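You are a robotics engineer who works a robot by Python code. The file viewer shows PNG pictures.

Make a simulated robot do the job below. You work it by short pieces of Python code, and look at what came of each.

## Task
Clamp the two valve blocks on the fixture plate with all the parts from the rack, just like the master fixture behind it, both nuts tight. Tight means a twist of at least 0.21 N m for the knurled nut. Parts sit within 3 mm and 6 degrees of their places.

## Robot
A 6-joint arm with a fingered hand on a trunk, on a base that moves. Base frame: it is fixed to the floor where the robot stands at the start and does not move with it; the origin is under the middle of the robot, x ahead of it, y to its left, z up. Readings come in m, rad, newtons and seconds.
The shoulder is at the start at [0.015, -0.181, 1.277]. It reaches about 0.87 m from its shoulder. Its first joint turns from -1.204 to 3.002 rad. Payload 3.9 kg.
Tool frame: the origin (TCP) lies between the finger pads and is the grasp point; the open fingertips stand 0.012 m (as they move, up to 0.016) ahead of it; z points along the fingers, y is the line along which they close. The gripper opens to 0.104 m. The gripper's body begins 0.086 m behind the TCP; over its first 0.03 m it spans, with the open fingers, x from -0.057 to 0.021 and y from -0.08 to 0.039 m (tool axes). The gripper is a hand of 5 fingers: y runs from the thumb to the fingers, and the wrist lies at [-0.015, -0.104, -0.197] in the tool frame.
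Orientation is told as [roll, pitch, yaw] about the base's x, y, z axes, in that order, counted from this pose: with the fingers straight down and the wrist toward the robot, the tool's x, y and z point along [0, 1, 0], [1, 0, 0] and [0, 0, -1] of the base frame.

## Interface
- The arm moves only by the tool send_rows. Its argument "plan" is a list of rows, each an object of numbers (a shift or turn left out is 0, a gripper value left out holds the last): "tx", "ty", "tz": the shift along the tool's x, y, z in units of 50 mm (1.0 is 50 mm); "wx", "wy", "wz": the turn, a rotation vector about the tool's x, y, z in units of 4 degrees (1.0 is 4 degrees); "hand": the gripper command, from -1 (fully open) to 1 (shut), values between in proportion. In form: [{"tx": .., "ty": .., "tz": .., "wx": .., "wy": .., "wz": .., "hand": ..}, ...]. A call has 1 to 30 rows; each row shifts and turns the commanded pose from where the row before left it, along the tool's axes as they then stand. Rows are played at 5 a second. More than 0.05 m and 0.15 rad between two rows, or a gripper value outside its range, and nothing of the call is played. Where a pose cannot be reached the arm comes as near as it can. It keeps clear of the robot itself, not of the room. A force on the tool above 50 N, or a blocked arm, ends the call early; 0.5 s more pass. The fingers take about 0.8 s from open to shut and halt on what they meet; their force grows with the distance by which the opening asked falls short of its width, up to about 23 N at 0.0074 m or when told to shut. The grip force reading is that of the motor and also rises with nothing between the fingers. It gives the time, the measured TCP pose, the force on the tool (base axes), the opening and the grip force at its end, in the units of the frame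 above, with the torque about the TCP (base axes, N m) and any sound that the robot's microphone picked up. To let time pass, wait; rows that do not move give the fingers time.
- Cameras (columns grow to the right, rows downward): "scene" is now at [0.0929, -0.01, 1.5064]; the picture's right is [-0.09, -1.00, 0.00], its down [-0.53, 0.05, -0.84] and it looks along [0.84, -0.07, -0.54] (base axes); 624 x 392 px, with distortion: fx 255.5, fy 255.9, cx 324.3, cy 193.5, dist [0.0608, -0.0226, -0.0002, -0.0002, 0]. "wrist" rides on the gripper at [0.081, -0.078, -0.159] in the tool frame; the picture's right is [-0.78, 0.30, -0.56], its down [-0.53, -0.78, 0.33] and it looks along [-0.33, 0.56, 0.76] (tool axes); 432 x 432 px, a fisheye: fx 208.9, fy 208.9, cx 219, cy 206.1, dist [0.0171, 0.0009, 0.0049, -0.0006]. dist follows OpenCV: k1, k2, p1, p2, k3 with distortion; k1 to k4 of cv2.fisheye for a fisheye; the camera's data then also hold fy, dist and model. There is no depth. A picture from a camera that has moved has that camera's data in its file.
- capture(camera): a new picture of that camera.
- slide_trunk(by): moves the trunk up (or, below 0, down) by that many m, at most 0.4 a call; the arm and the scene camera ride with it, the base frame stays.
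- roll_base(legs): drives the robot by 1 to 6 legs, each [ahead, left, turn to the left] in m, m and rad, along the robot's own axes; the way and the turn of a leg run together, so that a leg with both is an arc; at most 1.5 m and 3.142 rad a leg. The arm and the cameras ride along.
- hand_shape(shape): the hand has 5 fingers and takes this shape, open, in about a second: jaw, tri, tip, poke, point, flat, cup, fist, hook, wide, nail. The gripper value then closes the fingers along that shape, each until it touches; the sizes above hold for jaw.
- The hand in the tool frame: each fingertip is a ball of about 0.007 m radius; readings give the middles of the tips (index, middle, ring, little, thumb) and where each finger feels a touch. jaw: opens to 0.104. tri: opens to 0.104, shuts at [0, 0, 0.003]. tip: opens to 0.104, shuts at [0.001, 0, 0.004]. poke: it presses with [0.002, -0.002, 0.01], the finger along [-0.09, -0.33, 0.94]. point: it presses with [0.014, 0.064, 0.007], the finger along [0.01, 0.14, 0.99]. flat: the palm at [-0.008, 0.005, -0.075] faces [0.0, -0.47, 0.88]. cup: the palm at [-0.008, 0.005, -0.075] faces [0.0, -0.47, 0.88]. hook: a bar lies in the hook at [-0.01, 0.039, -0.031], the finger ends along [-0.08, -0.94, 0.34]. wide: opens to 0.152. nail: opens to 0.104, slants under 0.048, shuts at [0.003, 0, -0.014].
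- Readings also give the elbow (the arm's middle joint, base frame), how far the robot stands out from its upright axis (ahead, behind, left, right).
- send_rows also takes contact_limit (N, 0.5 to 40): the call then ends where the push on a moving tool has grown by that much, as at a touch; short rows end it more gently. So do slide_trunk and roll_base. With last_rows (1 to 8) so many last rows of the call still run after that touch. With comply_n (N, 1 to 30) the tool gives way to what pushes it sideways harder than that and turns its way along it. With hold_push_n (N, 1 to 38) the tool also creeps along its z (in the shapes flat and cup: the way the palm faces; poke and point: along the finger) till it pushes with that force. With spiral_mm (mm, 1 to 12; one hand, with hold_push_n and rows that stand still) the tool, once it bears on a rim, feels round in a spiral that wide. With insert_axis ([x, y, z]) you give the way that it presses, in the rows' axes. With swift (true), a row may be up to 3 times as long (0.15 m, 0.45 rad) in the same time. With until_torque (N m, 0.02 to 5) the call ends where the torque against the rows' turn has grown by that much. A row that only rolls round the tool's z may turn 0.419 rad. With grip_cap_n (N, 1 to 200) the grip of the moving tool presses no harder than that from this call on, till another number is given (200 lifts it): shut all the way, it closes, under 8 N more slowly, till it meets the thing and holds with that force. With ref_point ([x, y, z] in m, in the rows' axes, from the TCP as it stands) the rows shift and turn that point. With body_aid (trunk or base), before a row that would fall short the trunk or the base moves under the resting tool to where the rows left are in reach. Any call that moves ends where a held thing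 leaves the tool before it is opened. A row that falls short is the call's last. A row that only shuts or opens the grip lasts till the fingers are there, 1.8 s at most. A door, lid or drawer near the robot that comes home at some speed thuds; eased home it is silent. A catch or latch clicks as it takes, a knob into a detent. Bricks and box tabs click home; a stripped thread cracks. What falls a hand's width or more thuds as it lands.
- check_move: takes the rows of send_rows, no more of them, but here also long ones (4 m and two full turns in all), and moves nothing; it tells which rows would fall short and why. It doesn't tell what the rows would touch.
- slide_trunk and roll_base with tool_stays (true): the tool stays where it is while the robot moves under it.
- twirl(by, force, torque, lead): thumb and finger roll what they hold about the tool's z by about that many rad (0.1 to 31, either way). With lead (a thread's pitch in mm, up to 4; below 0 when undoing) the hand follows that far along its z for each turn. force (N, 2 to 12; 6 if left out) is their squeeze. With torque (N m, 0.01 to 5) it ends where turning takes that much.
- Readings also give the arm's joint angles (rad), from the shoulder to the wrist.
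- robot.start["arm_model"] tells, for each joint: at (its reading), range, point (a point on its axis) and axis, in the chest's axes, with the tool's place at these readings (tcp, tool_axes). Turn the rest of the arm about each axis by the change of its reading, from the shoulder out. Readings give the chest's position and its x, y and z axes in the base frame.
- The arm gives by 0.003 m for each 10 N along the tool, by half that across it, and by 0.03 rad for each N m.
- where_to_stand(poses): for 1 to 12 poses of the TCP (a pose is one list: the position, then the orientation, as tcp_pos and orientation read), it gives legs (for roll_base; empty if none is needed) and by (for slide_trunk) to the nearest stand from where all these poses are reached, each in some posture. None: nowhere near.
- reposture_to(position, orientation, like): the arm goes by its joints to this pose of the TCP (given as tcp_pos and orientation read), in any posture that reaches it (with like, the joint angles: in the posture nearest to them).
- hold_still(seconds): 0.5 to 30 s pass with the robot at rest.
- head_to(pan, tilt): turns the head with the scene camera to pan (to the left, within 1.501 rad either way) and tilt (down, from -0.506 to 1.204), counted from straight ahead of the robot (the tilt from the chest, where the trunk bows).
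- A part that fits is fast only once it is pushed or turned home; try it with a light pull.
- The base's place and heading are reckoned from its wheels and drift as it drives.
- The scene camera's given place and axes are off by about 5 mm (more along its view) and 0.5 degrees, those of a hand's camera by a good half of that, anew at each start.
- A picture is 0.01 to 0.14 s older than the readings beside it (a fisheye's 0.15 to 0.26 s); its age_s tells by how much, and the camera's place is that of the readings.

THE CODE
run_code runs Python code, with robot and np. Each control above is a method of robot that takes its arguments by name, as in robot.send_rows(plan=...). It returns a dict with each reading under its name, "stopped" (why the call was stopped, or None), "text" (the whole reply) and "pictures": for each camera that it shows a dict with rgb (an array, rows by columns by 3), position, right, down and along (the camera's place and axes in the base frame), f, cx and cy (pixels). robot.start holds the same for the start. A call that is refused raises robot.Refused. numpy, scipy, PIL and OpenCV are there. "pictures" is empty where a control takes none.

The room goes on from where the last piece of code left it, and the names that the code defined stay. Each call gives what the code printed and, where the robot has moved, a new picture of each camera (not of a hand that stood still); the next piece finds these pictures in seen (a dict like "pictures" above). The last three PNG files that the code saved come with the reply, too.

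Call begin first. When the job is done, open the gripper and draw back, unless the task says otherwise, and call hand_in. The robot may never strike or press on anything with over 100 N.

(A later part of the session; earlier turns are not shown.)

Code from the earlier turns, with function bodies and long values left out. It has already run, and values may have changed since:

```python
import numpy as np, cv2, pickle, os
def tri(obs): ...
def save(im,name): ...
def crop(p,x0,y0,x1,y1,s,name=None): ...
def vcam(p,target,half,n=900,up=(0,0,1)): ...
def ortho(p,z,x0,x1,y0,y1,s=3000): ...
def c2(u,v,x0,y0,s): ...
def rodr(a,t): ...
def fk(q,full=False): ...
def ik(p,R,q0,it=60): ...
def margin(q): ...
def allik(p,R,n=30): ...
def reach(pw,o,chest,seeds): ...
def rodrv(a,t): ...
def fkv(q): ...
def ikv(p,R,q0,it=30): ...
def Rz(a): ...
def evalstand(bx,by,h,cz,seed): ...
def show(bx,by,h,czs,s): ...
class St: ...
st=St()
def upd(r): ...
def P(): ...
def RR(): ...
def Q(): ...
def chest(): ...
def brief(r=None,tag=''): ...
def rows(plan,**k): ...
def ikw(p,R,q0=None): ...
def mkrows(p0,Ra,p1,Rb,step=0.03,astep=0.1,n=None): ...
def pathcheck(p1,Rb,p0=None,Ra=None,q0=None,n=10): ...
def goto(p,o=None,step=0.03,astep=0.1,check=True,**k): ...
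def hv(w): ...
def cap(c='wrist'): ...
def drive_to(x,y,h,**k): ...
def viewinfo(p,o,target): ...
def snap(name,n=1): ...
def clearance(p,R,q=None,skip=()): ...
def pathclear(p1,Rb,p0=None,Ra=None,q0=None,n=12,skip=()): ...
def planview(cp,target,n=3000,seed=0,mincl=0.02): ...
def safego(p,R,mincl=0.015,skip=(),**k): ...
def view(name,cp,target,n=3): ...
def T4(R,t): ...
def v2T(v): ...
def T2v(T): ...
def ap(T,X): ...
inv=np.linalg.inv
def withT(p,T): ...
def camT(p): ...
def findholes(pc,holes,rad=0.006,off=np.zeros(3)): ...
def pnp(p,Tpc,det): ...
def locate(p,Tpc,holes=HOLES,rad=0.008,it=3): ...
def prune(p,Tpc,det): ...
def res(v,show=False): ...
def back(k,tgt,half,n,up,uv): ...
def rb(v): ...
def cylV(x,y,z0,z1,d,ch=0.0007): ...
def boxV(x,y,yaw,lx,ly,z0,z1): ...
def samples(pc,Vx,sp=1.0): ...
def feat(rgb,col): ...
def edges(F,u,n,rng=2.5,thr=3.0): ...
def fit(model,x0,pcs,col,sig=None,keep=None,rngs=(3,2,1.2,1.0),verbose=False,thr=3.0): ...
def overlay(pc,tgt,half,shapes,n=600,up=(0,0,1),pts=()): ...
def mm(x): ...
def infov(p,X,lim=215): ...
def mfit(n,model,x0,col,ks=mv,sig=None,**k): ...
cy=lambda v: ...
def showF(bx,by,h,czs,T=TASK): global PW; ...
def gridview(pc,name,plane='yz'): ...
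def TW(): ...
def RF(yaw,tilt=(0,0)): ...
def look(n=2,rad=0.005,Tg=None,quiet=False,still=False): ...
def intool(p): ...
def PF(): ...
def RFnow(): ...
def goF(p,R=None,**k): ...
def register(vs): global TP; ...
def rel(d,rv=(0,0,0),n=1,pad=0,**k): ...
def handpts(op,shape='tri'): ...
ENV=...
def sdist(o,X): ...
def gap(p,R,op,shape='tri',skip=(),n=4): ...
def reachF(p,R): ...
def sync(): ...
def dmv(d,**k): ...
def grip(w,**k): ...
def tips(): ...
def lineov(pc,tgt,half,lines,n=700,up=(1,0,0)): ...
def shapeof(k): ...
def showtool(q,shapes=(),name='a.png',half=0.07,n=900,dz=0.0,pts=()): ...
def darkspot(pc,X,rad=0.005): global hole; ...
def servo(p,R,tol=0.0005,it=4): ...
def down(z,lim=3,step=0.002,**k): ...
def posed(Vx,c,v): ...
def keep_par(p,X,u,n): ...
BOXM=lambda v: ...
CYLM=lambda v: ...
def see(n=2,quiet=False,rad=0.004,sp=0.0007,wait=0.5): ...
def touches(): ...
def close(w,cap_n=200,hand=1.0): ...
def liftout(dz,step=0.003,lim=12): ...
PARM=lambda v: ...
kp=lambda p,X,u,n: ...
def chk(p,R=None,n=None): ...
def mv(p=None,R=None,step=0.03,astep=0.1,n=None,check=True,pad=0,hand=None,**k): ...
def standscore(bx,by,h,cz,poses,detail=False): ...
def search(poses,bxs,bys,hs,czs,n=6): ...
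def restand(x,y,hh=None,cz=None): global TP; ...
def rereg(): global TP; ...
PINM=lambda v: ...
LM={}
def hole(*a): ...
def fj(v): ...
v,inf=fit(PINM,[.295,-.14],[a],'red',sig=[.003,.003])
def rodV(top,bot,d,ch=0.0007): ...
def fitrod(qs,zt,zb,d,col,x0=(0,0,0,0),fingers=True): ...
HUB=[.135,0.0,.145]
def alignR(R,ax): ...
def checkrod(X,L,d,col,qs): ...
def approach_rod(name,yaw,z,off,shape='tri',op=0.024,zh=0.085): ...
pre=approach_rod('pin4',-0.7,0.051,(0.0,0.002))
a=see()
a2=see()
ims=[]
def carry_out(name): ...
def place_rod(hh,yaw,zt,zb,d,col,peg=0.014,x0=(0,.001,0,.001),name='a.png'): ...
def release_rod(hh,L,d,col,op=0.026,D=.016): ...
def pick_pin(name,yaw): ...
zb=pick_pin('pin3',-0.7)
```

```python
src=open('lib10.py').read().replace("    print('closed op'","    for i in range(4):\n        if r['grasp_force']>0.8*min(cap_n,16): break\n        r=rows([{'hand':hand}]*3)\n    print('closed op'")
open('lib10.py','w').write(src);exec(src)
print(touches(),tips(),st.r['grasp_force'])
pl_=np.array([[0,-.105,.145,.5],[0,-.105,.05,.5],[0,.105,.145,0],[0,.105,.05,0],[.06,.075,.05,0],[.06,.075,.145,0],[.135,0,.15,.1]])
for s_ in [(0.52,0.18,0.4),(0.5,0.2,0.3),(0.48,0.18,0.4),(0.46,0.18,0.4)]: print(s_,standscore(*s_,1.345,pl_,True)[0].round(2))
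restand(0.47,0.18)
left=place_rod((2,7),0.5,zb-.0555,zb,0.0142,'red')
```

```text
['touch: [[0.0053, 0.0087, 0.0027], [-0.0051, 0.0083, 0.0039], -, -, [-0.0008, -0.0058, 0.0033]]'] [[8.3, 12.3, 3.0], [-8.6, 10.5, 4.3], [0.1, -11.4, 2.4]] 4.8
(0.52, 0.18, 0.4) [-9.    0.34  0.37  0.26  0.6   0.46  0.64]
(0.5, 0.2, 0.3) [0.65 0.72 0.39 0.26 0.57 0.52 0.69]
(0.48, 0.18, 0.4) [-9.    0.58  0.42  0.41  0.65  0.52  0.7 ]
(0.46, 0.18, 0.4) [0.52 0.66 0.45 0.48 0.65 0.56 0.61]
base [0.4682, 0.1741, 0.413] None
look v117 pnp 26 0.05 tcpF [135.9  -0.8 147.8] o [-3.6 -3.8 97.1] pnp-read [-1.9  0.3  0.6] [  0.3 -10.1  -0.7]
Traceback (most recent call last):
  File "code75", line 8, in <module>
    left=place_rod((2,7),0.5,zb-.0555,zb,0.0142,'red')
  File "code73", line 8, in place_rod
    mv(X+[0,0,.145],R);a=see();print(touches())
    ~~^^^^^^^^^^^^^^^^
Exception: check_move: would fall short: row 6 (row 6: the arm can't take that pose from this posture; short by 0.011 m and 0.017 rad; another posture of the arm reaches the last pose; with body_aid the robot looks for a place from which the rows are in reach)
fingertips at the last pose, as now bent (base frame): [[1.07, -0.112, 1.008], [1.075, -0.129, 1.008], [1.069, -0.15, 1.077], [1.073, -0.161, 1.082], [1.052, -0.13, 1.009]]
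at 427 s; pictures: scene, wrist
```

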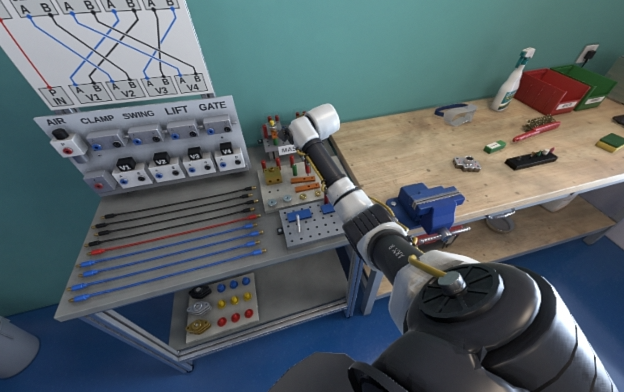

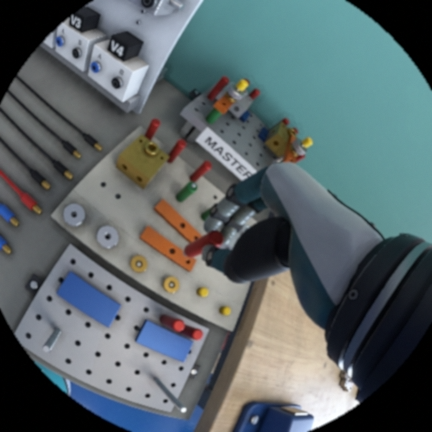

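```python
restand(0.5,0.2,0.27);rows([{'hand':1}]*3);print(st.r['grasp_force'],touches())
left=place_rod((2,7),0.5,zb-.0555,zb,0.0142,'red')
```

```text
base [0.4981, 0.2069, 0.266] None
look v118 pnp 26 0.05 tcpF [135.9  -0.4 147.5] o [-3.7 -0.6 96.9] pnp-read [ 1.   1.7 -1.6] [ 2.9 -6.6  0.6]
7.2 ['touch: [[0.0065, 0.009, 0.003], [-0.0052, 0.007, 0.0034], -, -, [0.0, -0.0059, 0.003]]']
see v119 holes 29 tcpF [  -1.1 -103.1  144.2] o [  2.1   5.9 498.5] upd [-1.1  1.9 -0.8] vs read [ 0.  -1.1 -1.5] F [0.04, -0.08, -0.19]
['touch: [[0.0056, 0.0092, 0.0031], [-0.0053, 0.0072, 0.0036], -, -, [0.0006, -0.0048, 0.0027]]']
rod top [1.3 2.5] bottom [0.9 0.2] tilt deg [-0.4 -2.3] 72 0.36
rod top [0.9 2.1] bottom [2. 1.] tilt deg [ 1.1 -1.2] 75 0.4
tip error [-1.1 -0.9 -0.7] holes 23
rod top [1.2 2.3] bottom [2.1 1. ] tilt deg [ 0.9 -1.4] 74 0.48
tip error [ 0.3 -0.6 -0.9] holes 24
rod top [0.8 1.9] bottom [1.9 1. ] tilt deg [ 1.1 -0.9] 70 0.26
tip error [-0.6  0.4 -0.4] holes 23
STOPPED: stopped in row 15: the force on the tool changed by as much as was ask at [  -3.  -109.    54.3]
down -> [  -3.1 -108.9   54.3] F [0.17, 0.5, 0.33] M [0.02, 0.02, 0.02] []
see v124 holes 23 tcpF [  -2.9 -108.8   53.4] o [  3.6 -40.2 500.6] upd [ 0.1  0.2 -0.9] vs read [ 0.2  0.2 -0.8] F [0.24, -0.14, 0.33]
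left to seat 1.2 ['touch: [[0.0043, 0.009, 0.0033], [-0.0047, 0.0073, 0.0049], -, -, [-0.0003, -0.0046, 0.0028]]']
rod top [1.1 2.3] bottom [2.5 1.3] tilt deg [ 1.4 -1.1] 76 0.33
at 446 s; pictures: scene, wrist, a.png
```

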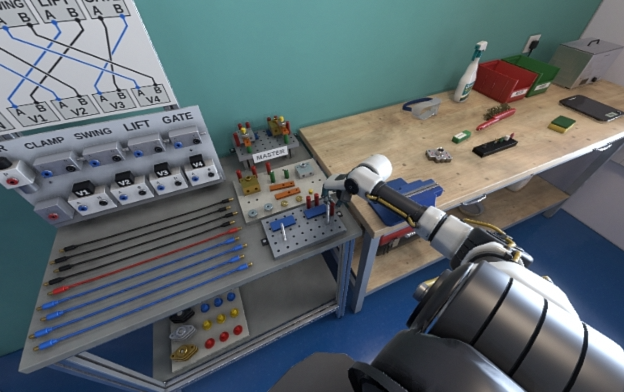

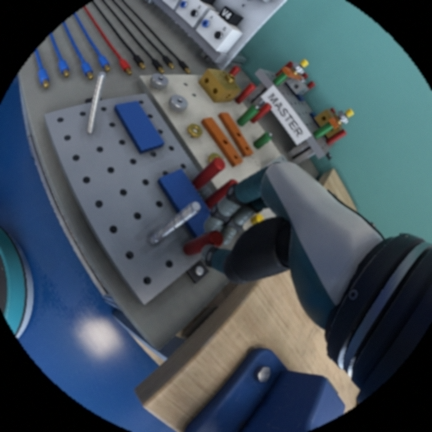

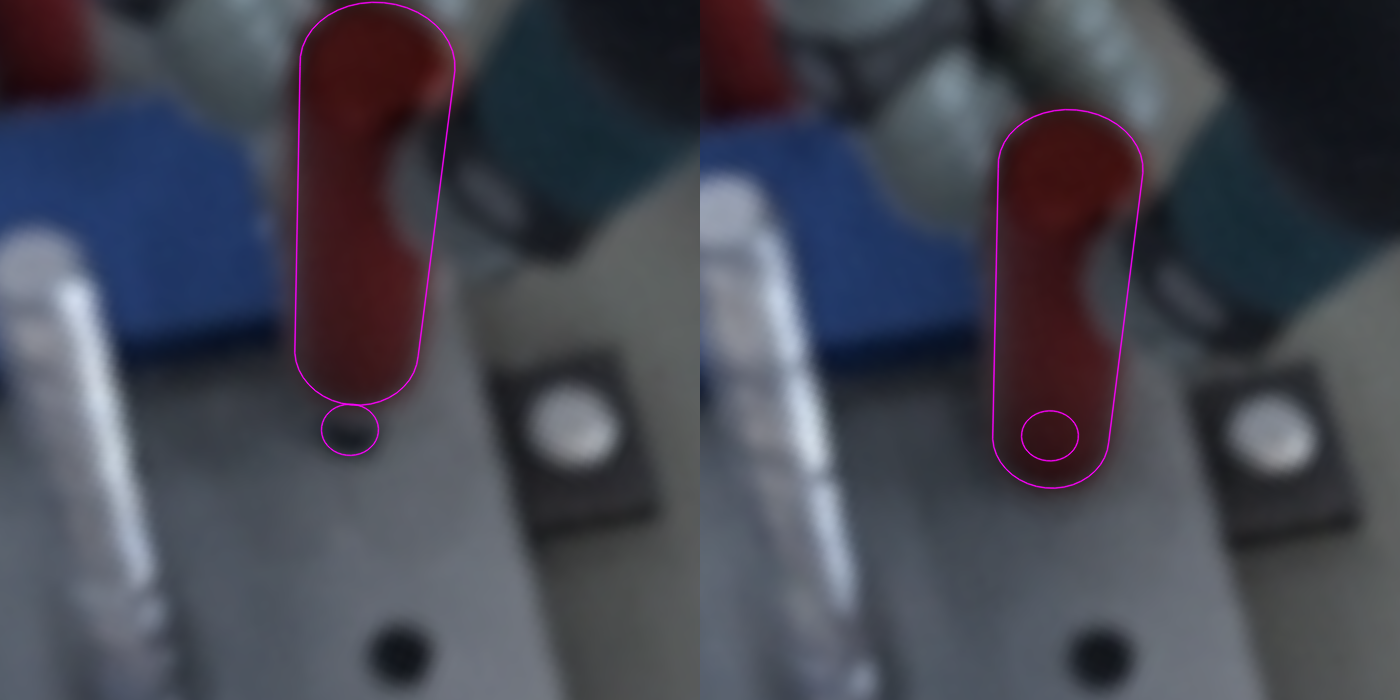

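```python
def pick_pin(name,yaw):
    grip(0.024);restand(0.65,0.2,0.3)
    pre=approach_rod(name,yaw,0.051,(0.0,0.0015));zb=st.T[2,3]+0.0012
    close(0.014,cap_n=7)
    if len(touches())==0 or st.r['opening']<0.006 or st.r['grasp_force']<4: raise Exception('no grip')
    carry_out(name);restand(0.5,0.2);return zb
release_rod((2,7),.0553,.0146,'red')
zb=pick_pin('pin2',-0.7)
print(gap(hole(4,2)+[0,0,.051],0.0,.026))
left=place_rod((4,2),0.0,zb-.0555,zb,0.0142,'red')
```

```text
placed: top [  -0.6 -105.3] foot [   0.8 -105.9] height 56.2 77 0.19
base [0.6534, 0.1994, 0.3] None
look v127 pnp 25 0.06 tcpF [136.8   1.2 147.7] o [  4.   -4.6 102.2] pnp-read [ 1.2 -1.8  0.6] [ 1.5 -5.7  0.5]
gap (8.0, 'mplate', 'index')
see v130 holes 24 tcpF [294.3  29.4  69.2] o [  -0.3    1.8 -704.8] upd [0.4 0.4 0.2] vs read [ 1.4 -0.6  1. ] F [0.27, -0.27, -0.01]
see v131 holes 17 tcpF [294.4  29.4  51.2] o [   0.4    3.6 -696.2] upd [0.6 0.5 0.2] vs read [1.9 1.9 0.2] F [-0.12, 0.17, 0.25]
rod in tool [-0.7  1.4  3.2]
closed op 0.0127 g 5.7 F [0.09, 0.18, -0.11] M [0.03, 0.02, -0.02] ['touch: [[0.0044, 0.0099, 0.0035], [-0.0069, 0.0092, 0.0037], -, -, [0.0007, -0.0038, 0.004]]'] [[8.4, 14.0, 3.3], [-9.1, 12.8, 3.4], [-0.1, -10.4, 2.1]]
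base [0.5058, 0.2041, 0.306] None
look v132 pnp 26 0.07 tcpF [134.5   0.4 150.2] o [  0.9 -10.5 100.9] pnp-read [-2.3 -0.1  0.8] [ -0.1 -10.8   1.9]
[(29.5, 'parB', 'thumb'), (32.8, 'w0', 'middle'), (36.9, 'nut1', 'index'), (39.5, 'plate', 'thumb')]
see v133 holes 28 tcpF [ 61.4  43.9 145.5] o [-0.7  2.3  0.2] upd [ 1.4 -1.1  0.5] vs read [ 0.2  0.8 -0.5] F [0.09, 0.04, 0.06]
['touch: [[0.0052, 0.0102, 0.0039], [-0.0064, 0.0087, 0.0043], -, -, [-0.001, -0.0049, 0.0024]]']
rod top [-0.7  3.6] bottom [0.4 1.3] tilt deg [ 1.2 -2.4] 63 0.27
rod top [-0.7  3.7] bottom [-0.   1.4] tilt deg [ 0.7 -2.3] 77 0.28
tip error [-0.6 -0.1 -0.7] holes 23
rod top [-0.6  3.6] bottom [-0.3  1.6] tilt deg [ 0.3 -2. ] 75 0.26
tip error [-0.1  0.3 -0.9] holes 23
STOPPED: stopped in row 15: the force on the tool changed by as much as was ask at [53.8 44.8 53.6]
down -> [53.8 44.7 53.6] F [0.31, 0.28, 0.4] M [0.02, -0.03, 0.0] []
see v137 holes 22 tcpF [55.2 46.1 52.3] o [-22.5 -40.8   0.9] upd [ 1.3  1.4 -1.3] vs read [ 1.3  1.5 -1.3] F [0.24, 0.33, 0.04]
left to seat 0.1 ['touch: [[0.0048, 0.0093, 0.0035], [-0.0051, 0.0092, 0.0036], -, -, [-0.0002, -0.0052, 0.0025]]']
rod top [-0.7  3.7] bottom [0.8 1.6] tilt deg [ 1.6 -2.2] 73 0.33
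at 494 s; pictures: scene, wrist, b.png, a.png
```

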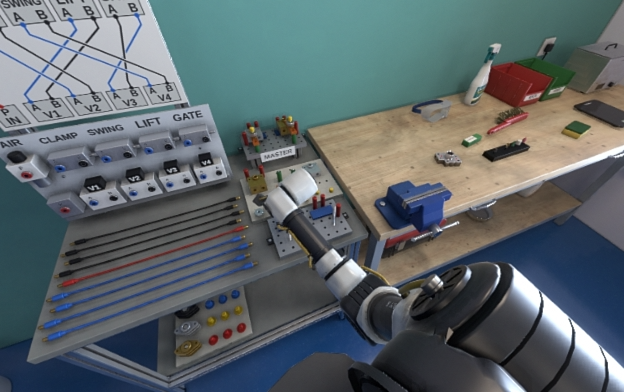

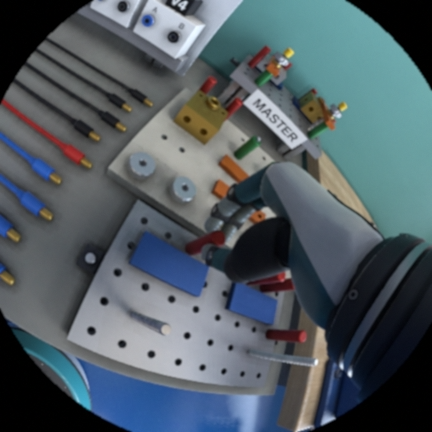

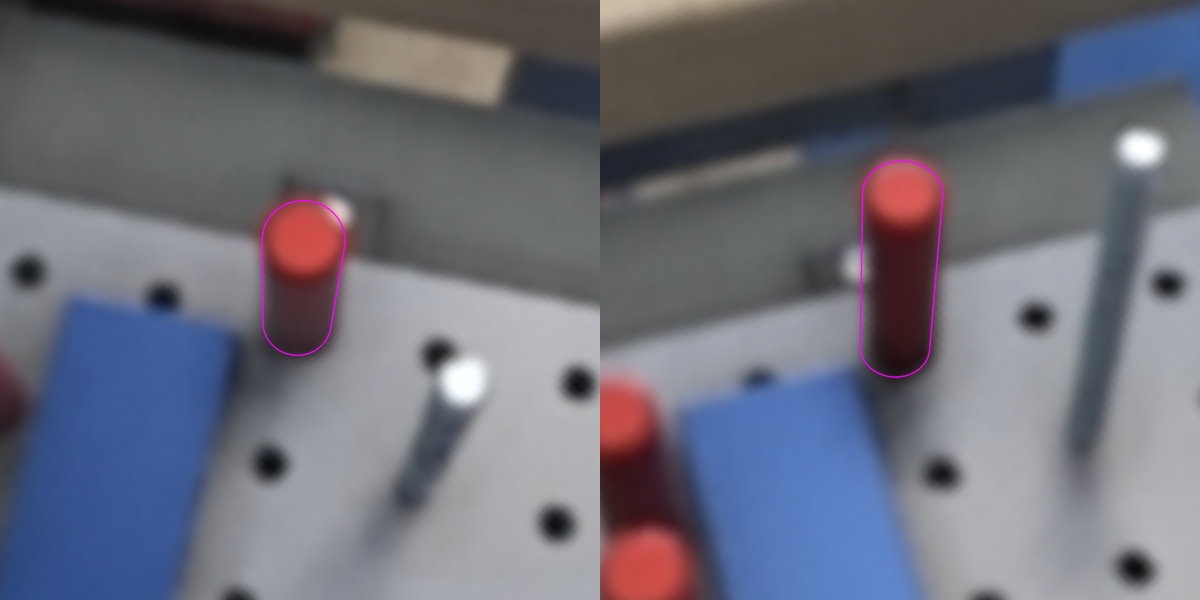

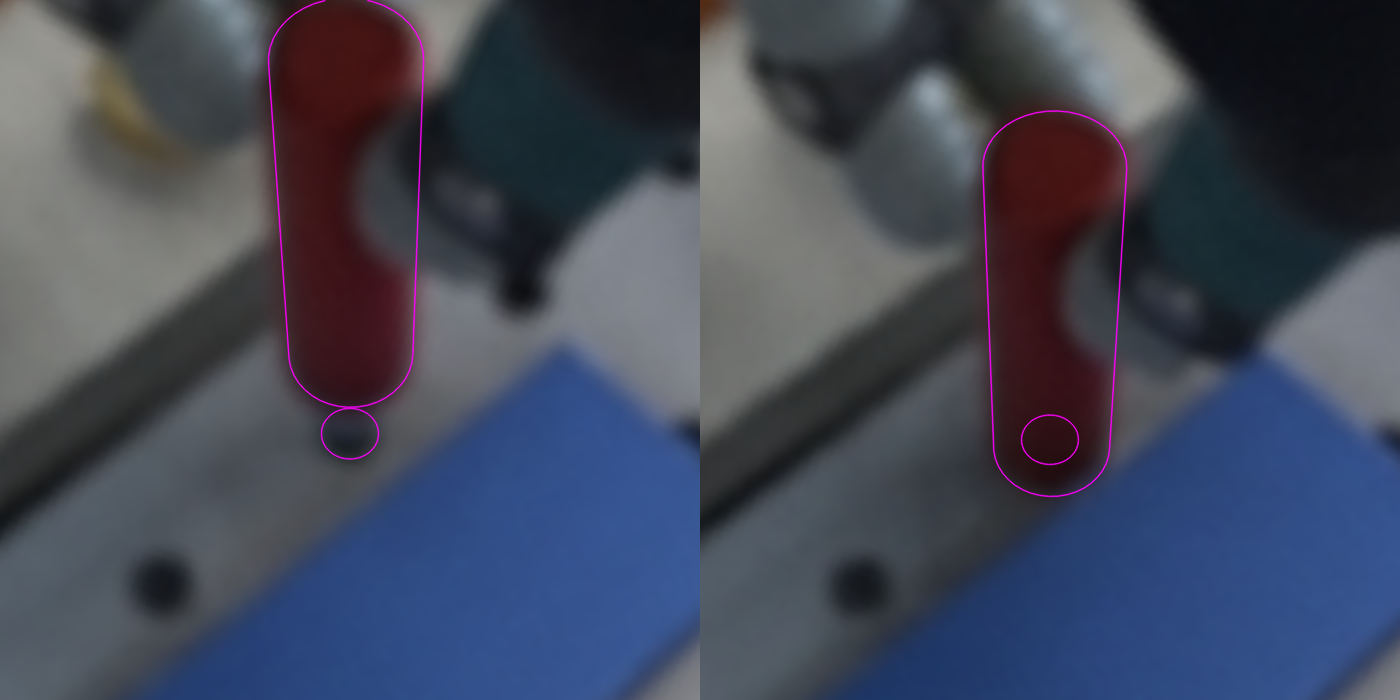

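```python
release_rod((4,2),.0553,.0146,'red')
zb=pick_pin('pin1',-0.38)
print(gap(hole(4,1)+[0,0,.051],0.0,.026))
left=place_rod((4,1),0.0,zb-.0555,zb,0.0142,'red')
```

```text
placed: top [59.1 45.1] foot [57.9 45.5] height 57.7 85 0.19
base [0.6476, 0.1921, 0.306] None
look v140 pnp 24 0.05 tcpF [133.9  -2.  144.8] o [ -2.3  -9.1 101.7] pnp-read [ 2.6 -0.2  0.7] [  2.8 -11.2  -0.4]
gap (3.2, 'brass', 'thumb')
see v143 holes 10 tcpF [294.4  84.3  69.2] o [   1.5   -0.8 -378.9] upd [ 0.7 -0.2  0.2] vs read [ 0.3 -0.2  0.9] F [0.24, -0.14, 0.09]
see v144 holes 7 tcpF [293.8  85.1  51.4] o [   2.1   -0.9 -378.5] upd [0.2 0.5 0.4] vs read [0.9 0.1 0.9] F [-0.19, 0.11, -0.32]
rod in tool [-0.6  1.5  3.4]
closed op 0.0116 g 6.3 F [0.07, 0.1, 0.01] M [-0.01, 0.02, 0.0] ['touch: [[0.0049, 0.0095, 0.0042], [-0.0037, 0.0081, 0.0035], -, -, [0.0006, -0.0043, 0.0029]]'] [[8.7, 13.5, 4.4], [-8.9, 12.2, 4.0], [1.2, -11.4, 2.3]]
base [0.5041, 0.2021, 0.307] None
look v145 pnp 24 0.06 tcpF [137.5   0.8 151. ] o [-3.1  1.5 98.3] pnp-read [-2.2  0.6  1. ] [ 0.8 -9.7 -0.5]
[(14.0, 'p42', 'middle'), (29.5, 'parB', 'thumb'), (30.0, 'nut1', 'index'), (39.5, 'plate', 'thumb')]
see v146 holes 25 tcpF [ 61.   75.6 145.1] o [-2.6  1.8 -1.6] upd [1.  0.6 0.1] vs read [ 1.2 -1.  -0.3] F [-0.31, 0.2, -0.47]
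['touch: [[0.0043, 0.0089, 0.0028], [-0.0041, 0.0084, 0.0044], -, -, [0.0009, -0.005, 0.0034]]']
rod top [-0.5  3.7] bottom [1.  1.2] tilt deg [ 1.5 -2.6] 75 0.22
rod top [-0.2  3.8] bottom [-0.4  0.7] tilt deg [-0.2 -3.2] 74 0.34
tip error [ 0.6  2.6 -0.7] holes 22
rod top [0.  3.6] bottom [-0.3  0.9] tilt deg [-0.3 -2.8] 74 0.46
tip error [-0.8 -0.2 -0.7] holes 21
rod top [-0.1  3.7] bottom [0.2 1.2] tilt deg [ 0.4 -2.6] 73 0.37
tip error [ 0.2 -0.1  0.2] holes 21
down -> [54.7 75.8 53. ] F [0.06, -0.3, 2.06] M [0.0, -0.01, 0.0] []
see v151 holes 21 tcpF [56.1 75.3 51.3] o [-24.2 -44.2  -0.5] upd [ 0.  -1.1  1.8] vs read [ 1.5 -0.3 -1.7] F [0.56, -0.38, 2.07]
left to seat -1.2 ['touch: [[0.0048, 0.0088, 0.0042], [-0.0032, 0.0083, 0.004], -, -, [0.0012, -0.0049, 0.002]]']
rod top [-0.7  4.2] bottom [1.2 0.7] tilt deg [ 1.9 -3.5] 78 0.46
at 542 s; pictures: scene, wrist, b.png, a.png
```

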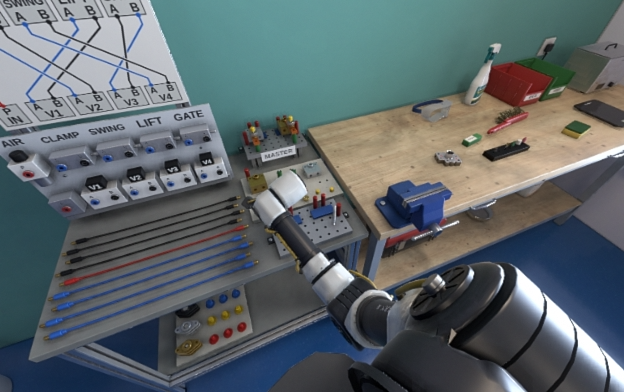

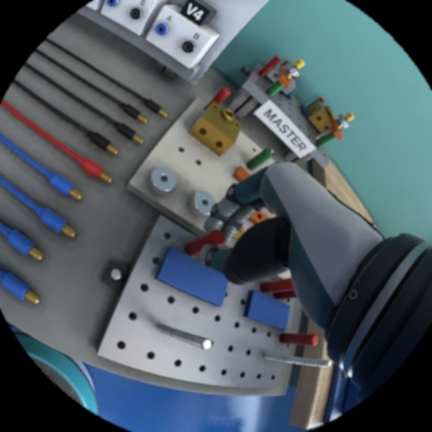

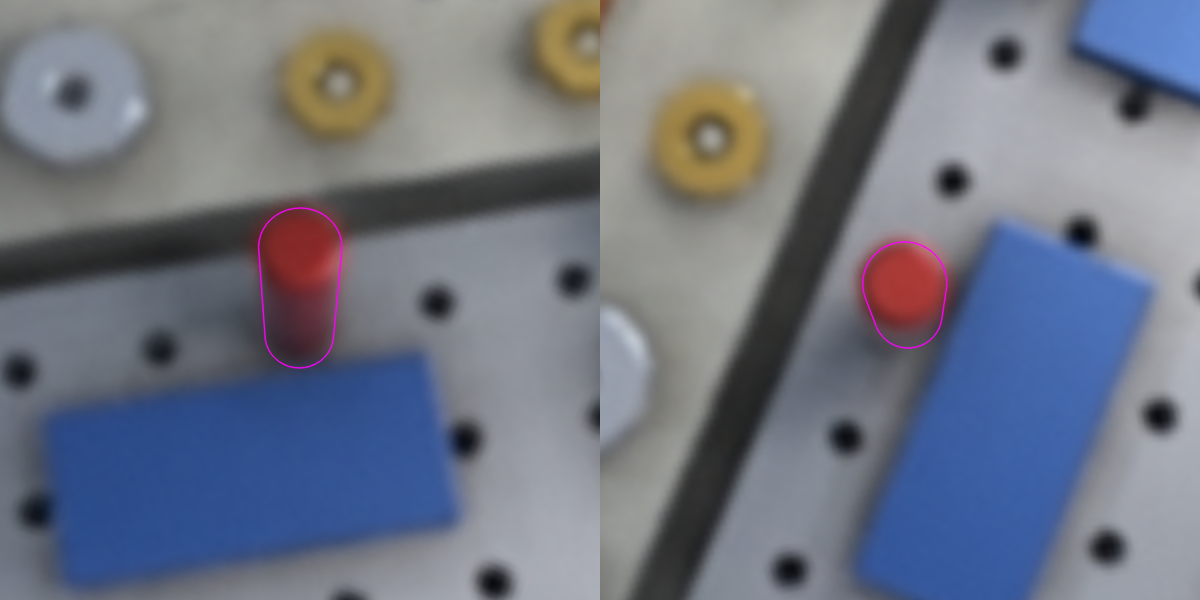

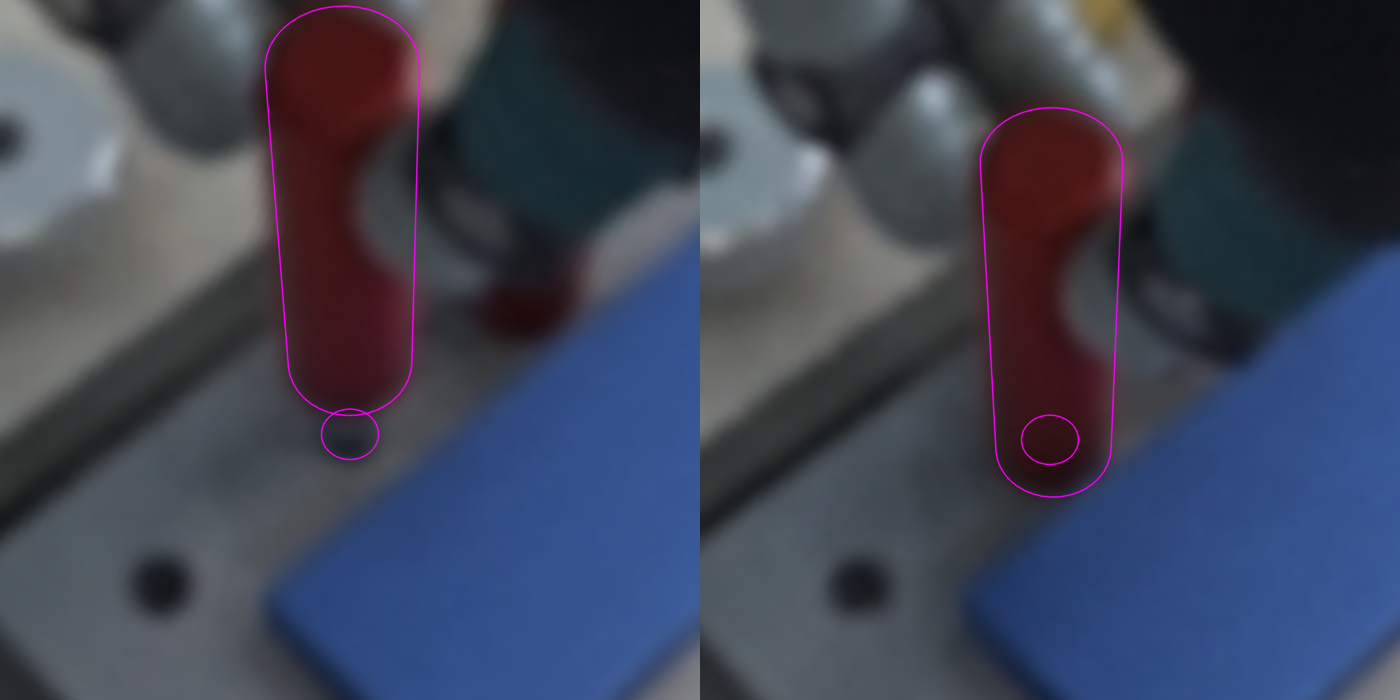

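```python
release_rod((4,1),.0553,.0146,'red')
zb=pick_pin('pin0',-0.33)
print(gap(hole(2,0)+[0,0,.051],0.0,.026),gap(hole(2,0)+[0,0,.07],0.0,.026),gap(hole(2,0)+[0,0,.1],0.0,.026))
left=place_rod((2,0),0.0,zb-.0555,zb,0.0142,'red')
```

```text
placed: top [59.3 74.9] foot [59.2 75.1] height 56.5 91 0.31
base [0.6525, 0.1989, 0.306] None
look v154 pnp 24 0.06 tcpF [133.2  -1.8 145.8] o [  1.2  -2.  100.7] pnp-read [ 2.3  0.  -0.4] [ 1.1 -9.2 -0.9]
gap (3.2, 'brass', 'thumb')
see v157 holes 6 tcpF [295.  141.   67.7] o [   6.4   -3.1 -331.9] upd [ 1.4  0.5 -1.3] vs read [0.8 0.7 0.5] F [-0.08, -0.21, 0.17]
see v158 holes 5 tcpF [292.4 140.2  51.4] o [  -0.3    0.5 -332. ] upd [-1.1 -0.3  0.4] vs read [1.2 1.1 0.9] F [-0.05, -0.09, -0.09]
see v159 holes 5 tcpF [294.3 140.8  51.3] o [  -0.1   -0.6 -331. ] upd [0.8 0.3 0.3] vs read [1.4 0.7 0.3] F [0.2, -0.18, 0.03]
rod in tool [-0.5  0.9  3.3]
closed op 0.0144 g 7.1 F [-0.03, 0.06, 0.09] M [0.01, 0.0, 0.01] ['touch: [[0.0062, 0.0096, 0.0028], [-0.0038, 0.0099, 0.0032], -, -, [0.0009, -0.0042, 0.0023]]'] [[8.8, 12.9, 2.4], [-8.3, 12.9, 2.8], [-0.1, -9.8, 2.3]]
base [0.4987, 0.2015, 0.301] None
look v160 pnp 22 0.04 tcpF [137.   -1.7 151.2] o [-2.  -1.7 98.5] pnp-read [-2.4 -0.   0. ] [-1.3 -8.1  0.6]
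[(18.0, 'studL', 'thumb'), (19.0, 'p41', 'middle'), (30.0, 'parB', 'middle'), (39.5, 'plate', 'thumb')] [(18.7, 'studL', 'thumb'), (28.4, 'p41', 'middle'), (47.9, 'p42', 'middle'), (49.0, 'parB', 'middle')] [(23.5, 'studL', 'thumb'), (47.4, 'p41', 'middle'), (62.3, 'p42', 'middle'), (79.0, 'parB', 'middle')]
see v161 holes 22 tcpF [ -0.8 106.6 146.3] o [-4.   4.3  2.9] upd [-0.8  1.6  1.3] vs read [ 0.3 -1.9 -1.1] F [-0.09, 0.29, -0.66]
['touch: [[0.0055, 0.0081, 0.0035], [-0.0057, 0.0093, 0.0027], -, -, [0.0011, -0.0047, 0.0019]]']
rod top [-1.1  3.8] bottom [-0.3  0.8] tilt deg [ 0.8 -3.1] 61 0.42
rod top [-0.6  4.2] bottom [1.1 0.6] tilt deg [ 1.8 -3.7] 81 0.33
tip error [ 0.3 -1.9 -0.9] holes 19
rod top [-0.8  4.2] bottom [0.9 0.8] tilt deg [ 1.7 -3.5] 81 0.39
tip error [-0.6  0.4 -0.5] holes 19
rod top [-0.7  4.3] bottom [0.9 0.7] tilt deg [ 1.7 -3.7] 80 0.3
tip error [-0.  -0.5 -0.9] holes 19
STOPPED: stopped in row 15: the force on the tool changed by as much as was ask at [ -5.  105.2  53.1]
down -> [ -5.  105.1  53.1] F [0.06, 0.0, -0.19] M [-0.01, -0.05, -0.01] []
see v166 holes 18 tcpF [ -4.8 104.4  52.1] o [ -8.8 -52.2  -0.1] upd [ 0.2 -0.7 -1.1] vs read [ 0.2 -0.6 -1.1] F [0.54, 0.14, -0.44]
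left to seat -0.4 ['touch: [[0.0063, 0.0086, 0.0038], [-0.0066, 0.0086, 0.0027], -, -, [0.0014, -0.0042, 0.0023]]']
rod top [-0.7  4.1] bottom [1.  1.7] tilt deg [ 1.7 -2.4] 78 0.32
at 594 s; pictures: scene, wrist, b.png, a.png
```

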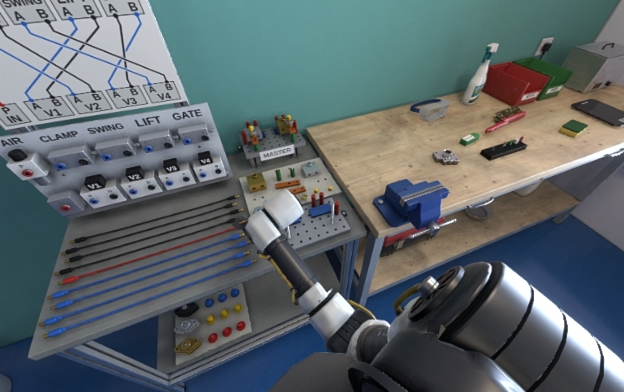

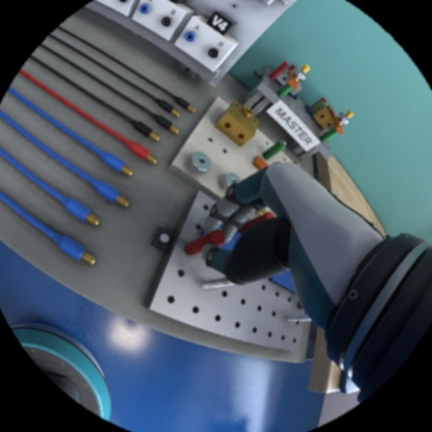

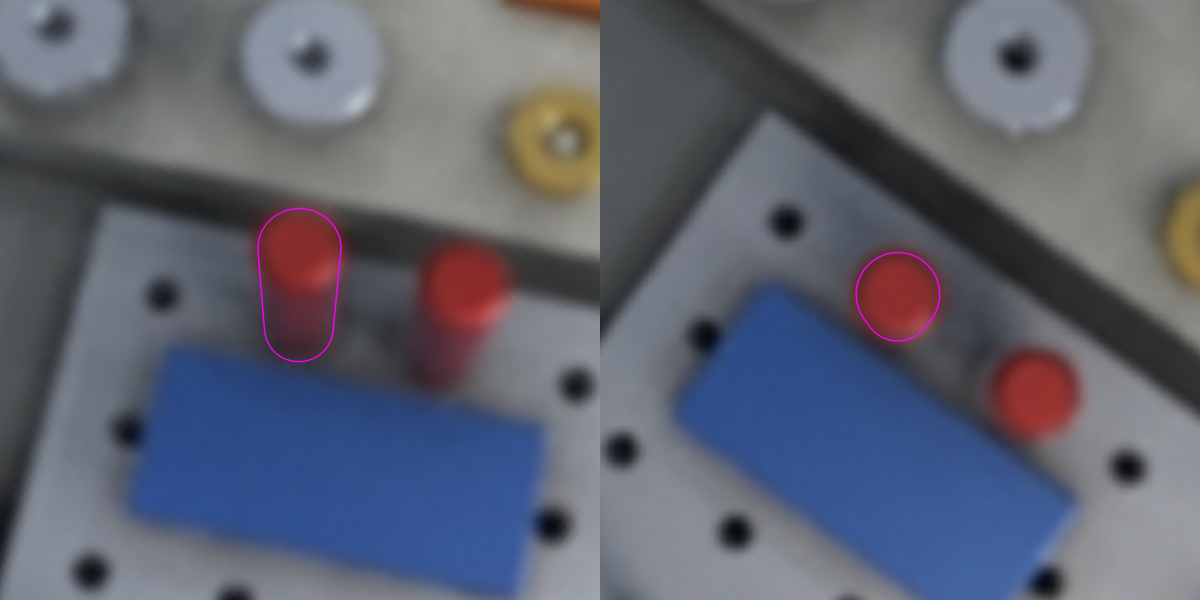

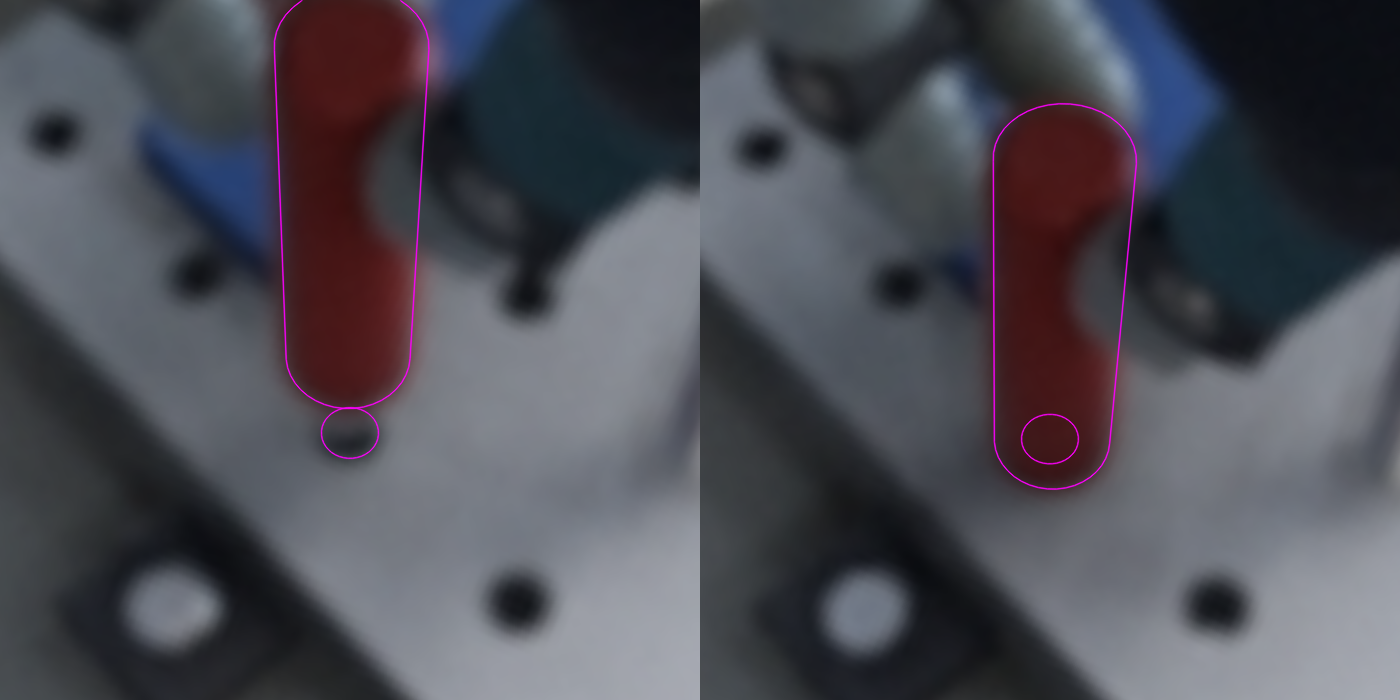

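```python
release_rod((2,0),.0553,.0146,'red')
h=np.pi/2
for z in [.019,.022,.025]: print('alu pick',z,gap([.2427+.004,-.1016,z],h,.07,skip=('alu','aluboss'),n=3))
for z in [.028,.032,.036]: print('brass pick',z,gap([.2422+.004,.1146,z],h,.07,skip=('brass','brassboss'),n=3))
for dx in [0,.003,.005,.007]:
    print('alu place',dx,[gap([.0226+dx,.0655,z],h,.068,n=2) for z in (.032,.035)])
    print('brass place',dx,[gap([.0226+dx,-.0655,z],h,.068,n=2) for z in (.042,)])
out=search(np.array([[.246,-.1016,.024,h],[.246,-.1016,.12,h],[.135,-.0,.145,h]]),[0.62,0.65],np.arange(-0.05,0.21,0.05),np.arange(0.3,1.01,0.1),[1.25,1.3,1.345],n=4)
out=search(np.array([[.246,.1146,.034,h],[.246,.1146,.12,h],[.135,-.0,.145,h]]),[0.62,0.65],np.arange(0,0.26,0.05),np.arange(0.3,1.01,0.1),[1.25,1.3,1.345],n=4)
out=search(np.array([[.027,.0655,.034,h],[.027,-.0655,.042,h],[.027,.0655,.13,h],[.027,-.0655,.13,h],[.135,-.0,.145,h]]),[0.5,0.55,0.6,0.65],np.arange(-0.05,0.26,0.05),np.arange(0.3,1.01,0.1),[1.3,1.345],n=4)
```

```text
placed: top [ -0.5 104.7] foot [ -0.3 104.9] height 56.3 100 0.2
alu pick 0.019 [(-0.3, 'postS', 'middle'), (7.5, 'rack', 'thumb'), (20.0, 'bench', 'thumb')]
alu pick 0.022 [(1.4, 'postS', 'middle'), (10.5, 'rack', 'thumb'), (21.0, 'bench', 'thumb')]
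alu pick 0.025 [(2.4, 'postS', 'middle'), (13.5, 'rack', 'thumb'), (22.2, 'bench', 'thumb')]
brass pick 0.028 [(13.2, 'postT', 'thumb'), (16.5, 'rack', 'thumb'), (30.4, 'sA', 'thumb')]
brass pick 0.032 [(14.2, 'postT', 'thumb'), (20.5, 'rack', 'thumb'), (30.4, 'valves', 'middle')]
brass pick 0.036 [(15.2, 'postT', 'thumb'), (24.5, 'rack', 'thumb'), (30.4, 'valves', 'middle')]
alu place 0 [[(-1.4, 'p20', 'index'), (3.9, 'p41', 'ring')], [(-1.4, 'p20', 'index'), (6.8, 'p41', 'ring')]]
brass place 0 [[(6.7, 'p27', 'thumb'), (12.5, 'p45', 'ring')]]
alu place 0.003 [[(1.6, 'p20', 'index'), (3.3, 'p41', 'ring')], [(1.6, 'p20', 'index'), (6.3, 'p41', 'ring')]]
brass place 0.003 [[(9.6, 'p27', 'thumb'), (12.2, 'p45', 'ring')]]
alu place 0.005 [[(3.2, 'p41', 'ring'), (3.5, 'p20', 'index')], [(3.5, 'p20', 'index'), (6.2, 'p41', 'ring')]]
brass place 0.005 [[(11.5, 'p27', 'thumb'), (12.2, 'p45', 'ring')]]
alu place 0.007 [[(3.1, 'p41', 'ring'), (5.5, 'p20', 'index')], [(5.5, 'p20', 'index'), (6.0, 'p41', 'ring')]]
brass place 0.007 [[(12.2, 'p45', 'ring'), (13.4, 'p27', 'thumb')]]
(0.596, 0.62, -0.05, 0.8, 1.3)
(0.592, 0.62, -0.05, 0.8, 1.25)
(0.579, 0.65, -0.05, 0.8, 1.345)
(0.579, 0.65, -0.05, 0.7, 1.345)
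[[ 0.246 -0.102  0.024  1.571  0.578  1.012 -0.299  1.131  1.126]
 [ 0.246 -0.102  0.12   1.571  0.677  1.019 -0.337  1.184  1.33 ]
 [ 0.135 -0.     0.145  1.571  0.586  1.007 -0.372  1.219  1.927]]
(0.481, 0.65, 0.0, 0.7, 1.345)
(0.467, 0.65, 0.1, 0.6, 1.345)
(0.448, 0.65, 0.05, 0.6, 1.345)
(0.435, 0.65, 0.0, 0.7, 1.3)
[[ 0.246  0.115  0.034  1.571  0.465  1.025 -0.102  1.129  0.964]
 [ 0.246  0.115  0.12   1.571  0.472  1.032 -0.119  1.135  1.221]
 [ 0.135 -0.     0.145  1.571  0.555  0.989 -0.355  1.225  1.958]]
(0.485, 0.5, 0.0, 0.7, 1.345)
(0.463, 0.5, -0.05, 0.7, 1.345)
(0.455, 0.5, 0.15, 0.6, 1.345)
(0.453, 0.55, -0.05, 0.7, 1.345)
[[ 0.027  0.066  0.034  1.571  0.646  0.821 -0.193  1.085  1.488]
 [ 0.027 -0.066  0.042  1.571  0.891  0.821 -0.326  1.163  1.573]
 [ 0.027  0.066  0.13   1.571  0.515  0.845 -0.217  1.112  1.695]
 [ 0.027 -0.066  0.13   1.571  0.77   0.846 -0.365  1.262  1.743]
 [ 0.135 -0.     0.145  1.571  0.437  0.903 -0.185  1.172  1.12 ]]
at 602 s; pictures: scene, wrist, b.png
```

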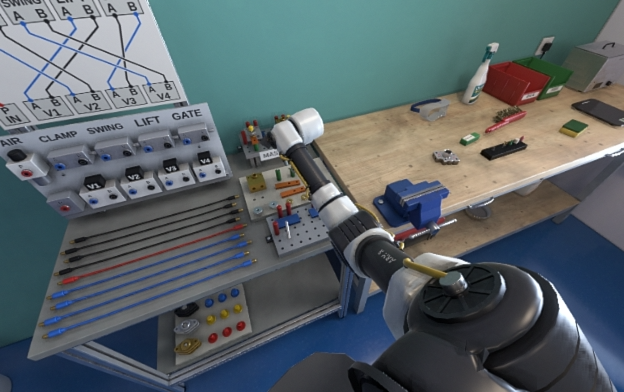

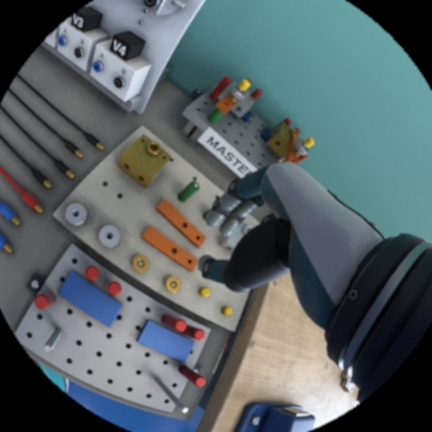

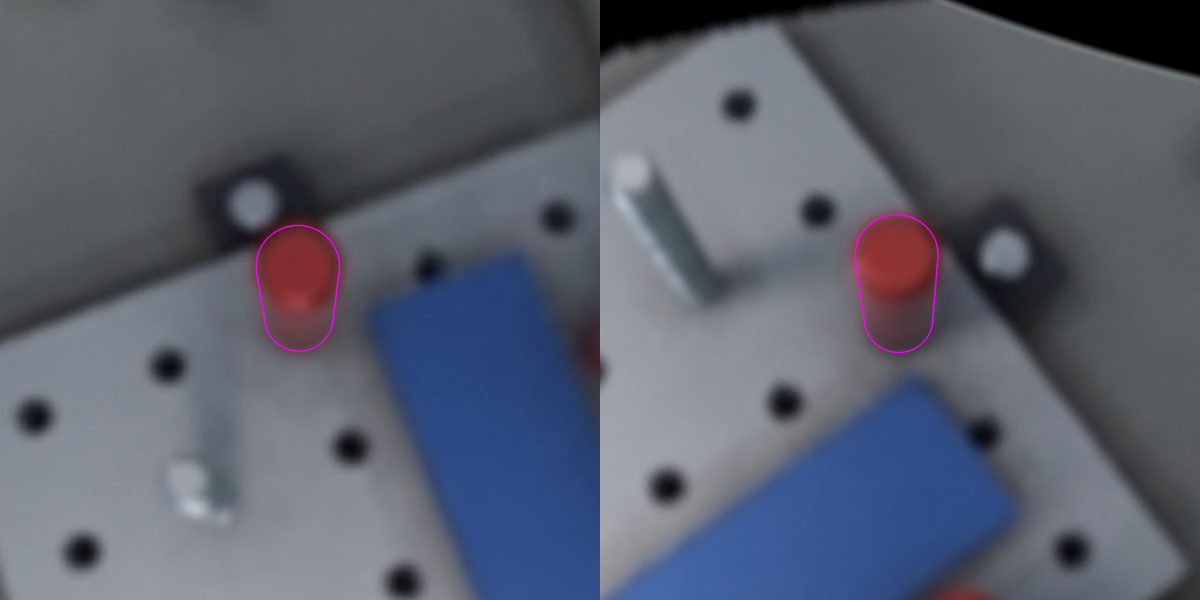

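```python
grip(0.068);mv(HUB,0.7);restand(0.55,0.1,0.45);mv(HUB,1.4);restand(0.65,0.02,0.7)
mv([.2,-.07,.14],h);see()
pa=np.array([.2487,-.1021,0]);Ra=RF(h+0.011)
mv(pa+[0,0,.1],Ra);a0=see();mv(pa+[0,0,.06],Ra,step=0.01);a=see()
ALUM=lambda v:boxV(v[0],v[1],v[2],.056,.06,-0.001,.026)
v,inf=fit(ALUM,[.2427,-.1016,.01],[a0,a],'any',sig=[.003,.003,.03]);print(mm(v),inf['n'],inf['rms'],tips())
showtool(a,[ALUM(v),shapeof('postS')],half=0.09,dz=0.02);
```

```text
base [0.5472, 0.1034, 0.444] None
look v169 pnp 23 0.06 tcpF [133.8   0.8 143.1] o [  4.3   1.3 699.2] pnp-read [ 1.2 -4.  -1.3] [ 4.3 -3.5 -0.1]
base [0.5986, 0.057, 0.713] None
look v170 pnp 24 0.08 tcpF [134.7   1.2 146.4] o [  -6.7    4.4 1401.5] pnp-read [ 0.4 -1.5  0.4] [-1.8 -9.  -3.7]
see v171 holes 31 tcpF [201.3 -70.8 139.5] o [   0.4   -0.1 1573.2] upd [ 1.3 -0.8 -0.5] vs read [-0.2 -1.2  0.4] F [0.08, -0.01, 0.16]
see v172 holes 26 tcpF [ 249.9 -102.6   97.7] o [   1.5   -1.7 1581.3] upd [ 1.2 -0.5 -2.3] vs read [-0.3 -1.4  0.3] F [-0.28, 0.08, 0.32]
Traceback (most recent call last):
  File "code81", line 5, in <module>
    mv(pa+[0,0,.1],Ra);a0=see();mv(pa+[0,0,.06],Ra,step=0.01);a=see()
                                ~~^^^^^^^^^^^^^^^^^^^^^^^^^^^
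Exception: off by [0.5 3.2 9.8]
clock: 623.4
tcp_pos: [1.3112, -0.1239, 0.9359]
orientation: [0.007, -0.005, 1.541]
wrist_force: [-0.4, 0.5, -0.8]
moment: [-0.02, -0.01, 0.0]
opening: 0.0665
grasp_force: 0.0
shape: tri
fingertips: [[0.0092, 0.0411, 0.0036], [-0.0089, 0.0416, 0.0031], [-0.0246, -0.0067, -0.0564], [-0.0357, -0.0079, -0.062], [0.0001, -0.0419, 0.0027]]
joint angles: [0.897, 0.857, 0.0, 0.353, 1.143, -1.517, -1.679]
elbow: [1.0347, -0.1391, 1.2326]
out of reach, approached as far as the arm can: row 4 (row 4: the arm is stretched; short by 0.01 m and 0.0 rad)
joints allow a turn about the tool's z of: [0.0, 0.0]
trunk travel left (down, up): [-0.449, 0.009]
robot x, y, heading: [0.5985, 0.0571, 0.713]
stands out: [0.479, 0.319, 0.284, 0.749]
chest position: [0.5835, 0.0356, 1.3446]
chest axes: [[0.7573, 0.653, -0.0012], [-0.653, 0.7573, 0.0045], [0.0038, -0.0026, 1.0]]
head pan, tilt: [-0.749, 0.798]
at 623 s; pictures: scene, wrist
```

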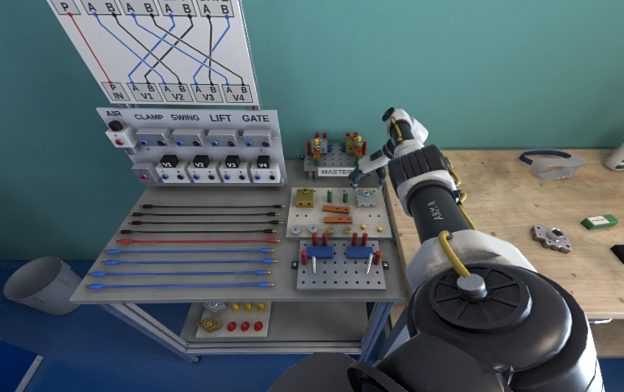

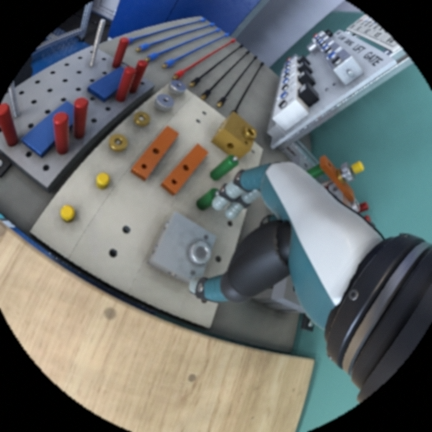

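```python
src=open('lib10.py').read()
def restand(x,y,hh=None,cz=None):
    for it in range(3):
        bx_,by_,bh=st.r['robot x, y, heading'];h2=bh if hh is None else hh
        legs=[]
        if abs(h2-bh)>0.03: legs.append([0,0,float(h2-bh)]);bh=h2
        d=Rz(-bh)@np.array([x-bx_,y-by_,0])
        if np.linalg.norm(d)>0.015: legs.append([float(d[0]),float(d[1]),0])
        if not legs: break
        r=upd(robot.roll_base(legs=legs,tool_stays=True));print('base',r['robot x, y, heading'],r['stopped'])
        if np.hypot(r['robot x, y, heading'][0]-x,r['robot x, y, heading'][1]-y)>0.015: brief(r)
        if r['stopped']: raise Exception(r['text'])
    if cz is not None and abs(cz-st.r['chest position'][2])>0.008:
        r=upd(robot.slide_trunk(by=float(cz-st.r['chest position'][2]),tool_stays=True));print('trunk',r['chest position'],r['stopped'])
        if r['stopped']: raise Exception(r['text'])
    return rereg()
mv([.22,-.08,.13],h);see()
restand(0.645,0.01,0.7)
```

```text
see v173 holes 29 tcpF [217.1 -81.4 130.9] o [  -2.1    0.7 1574.5] upd [-2.9 -1.4  0.9] vs read [ 1.8 -1.4  0.3] F [-0.08, -0.31, -0.07]
base [0.6493, 0.0164, 0.713] None
look v174 pnp 20 0.04 tcpF [215.3 -81.2 131.1] o [  -1.1    1.3 1573.4] pnp-read [ 1.5 -1.1 -0.3] [ 1.7 -5.1 -0.6]
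at 629 s; pictures: scene, wrist
```

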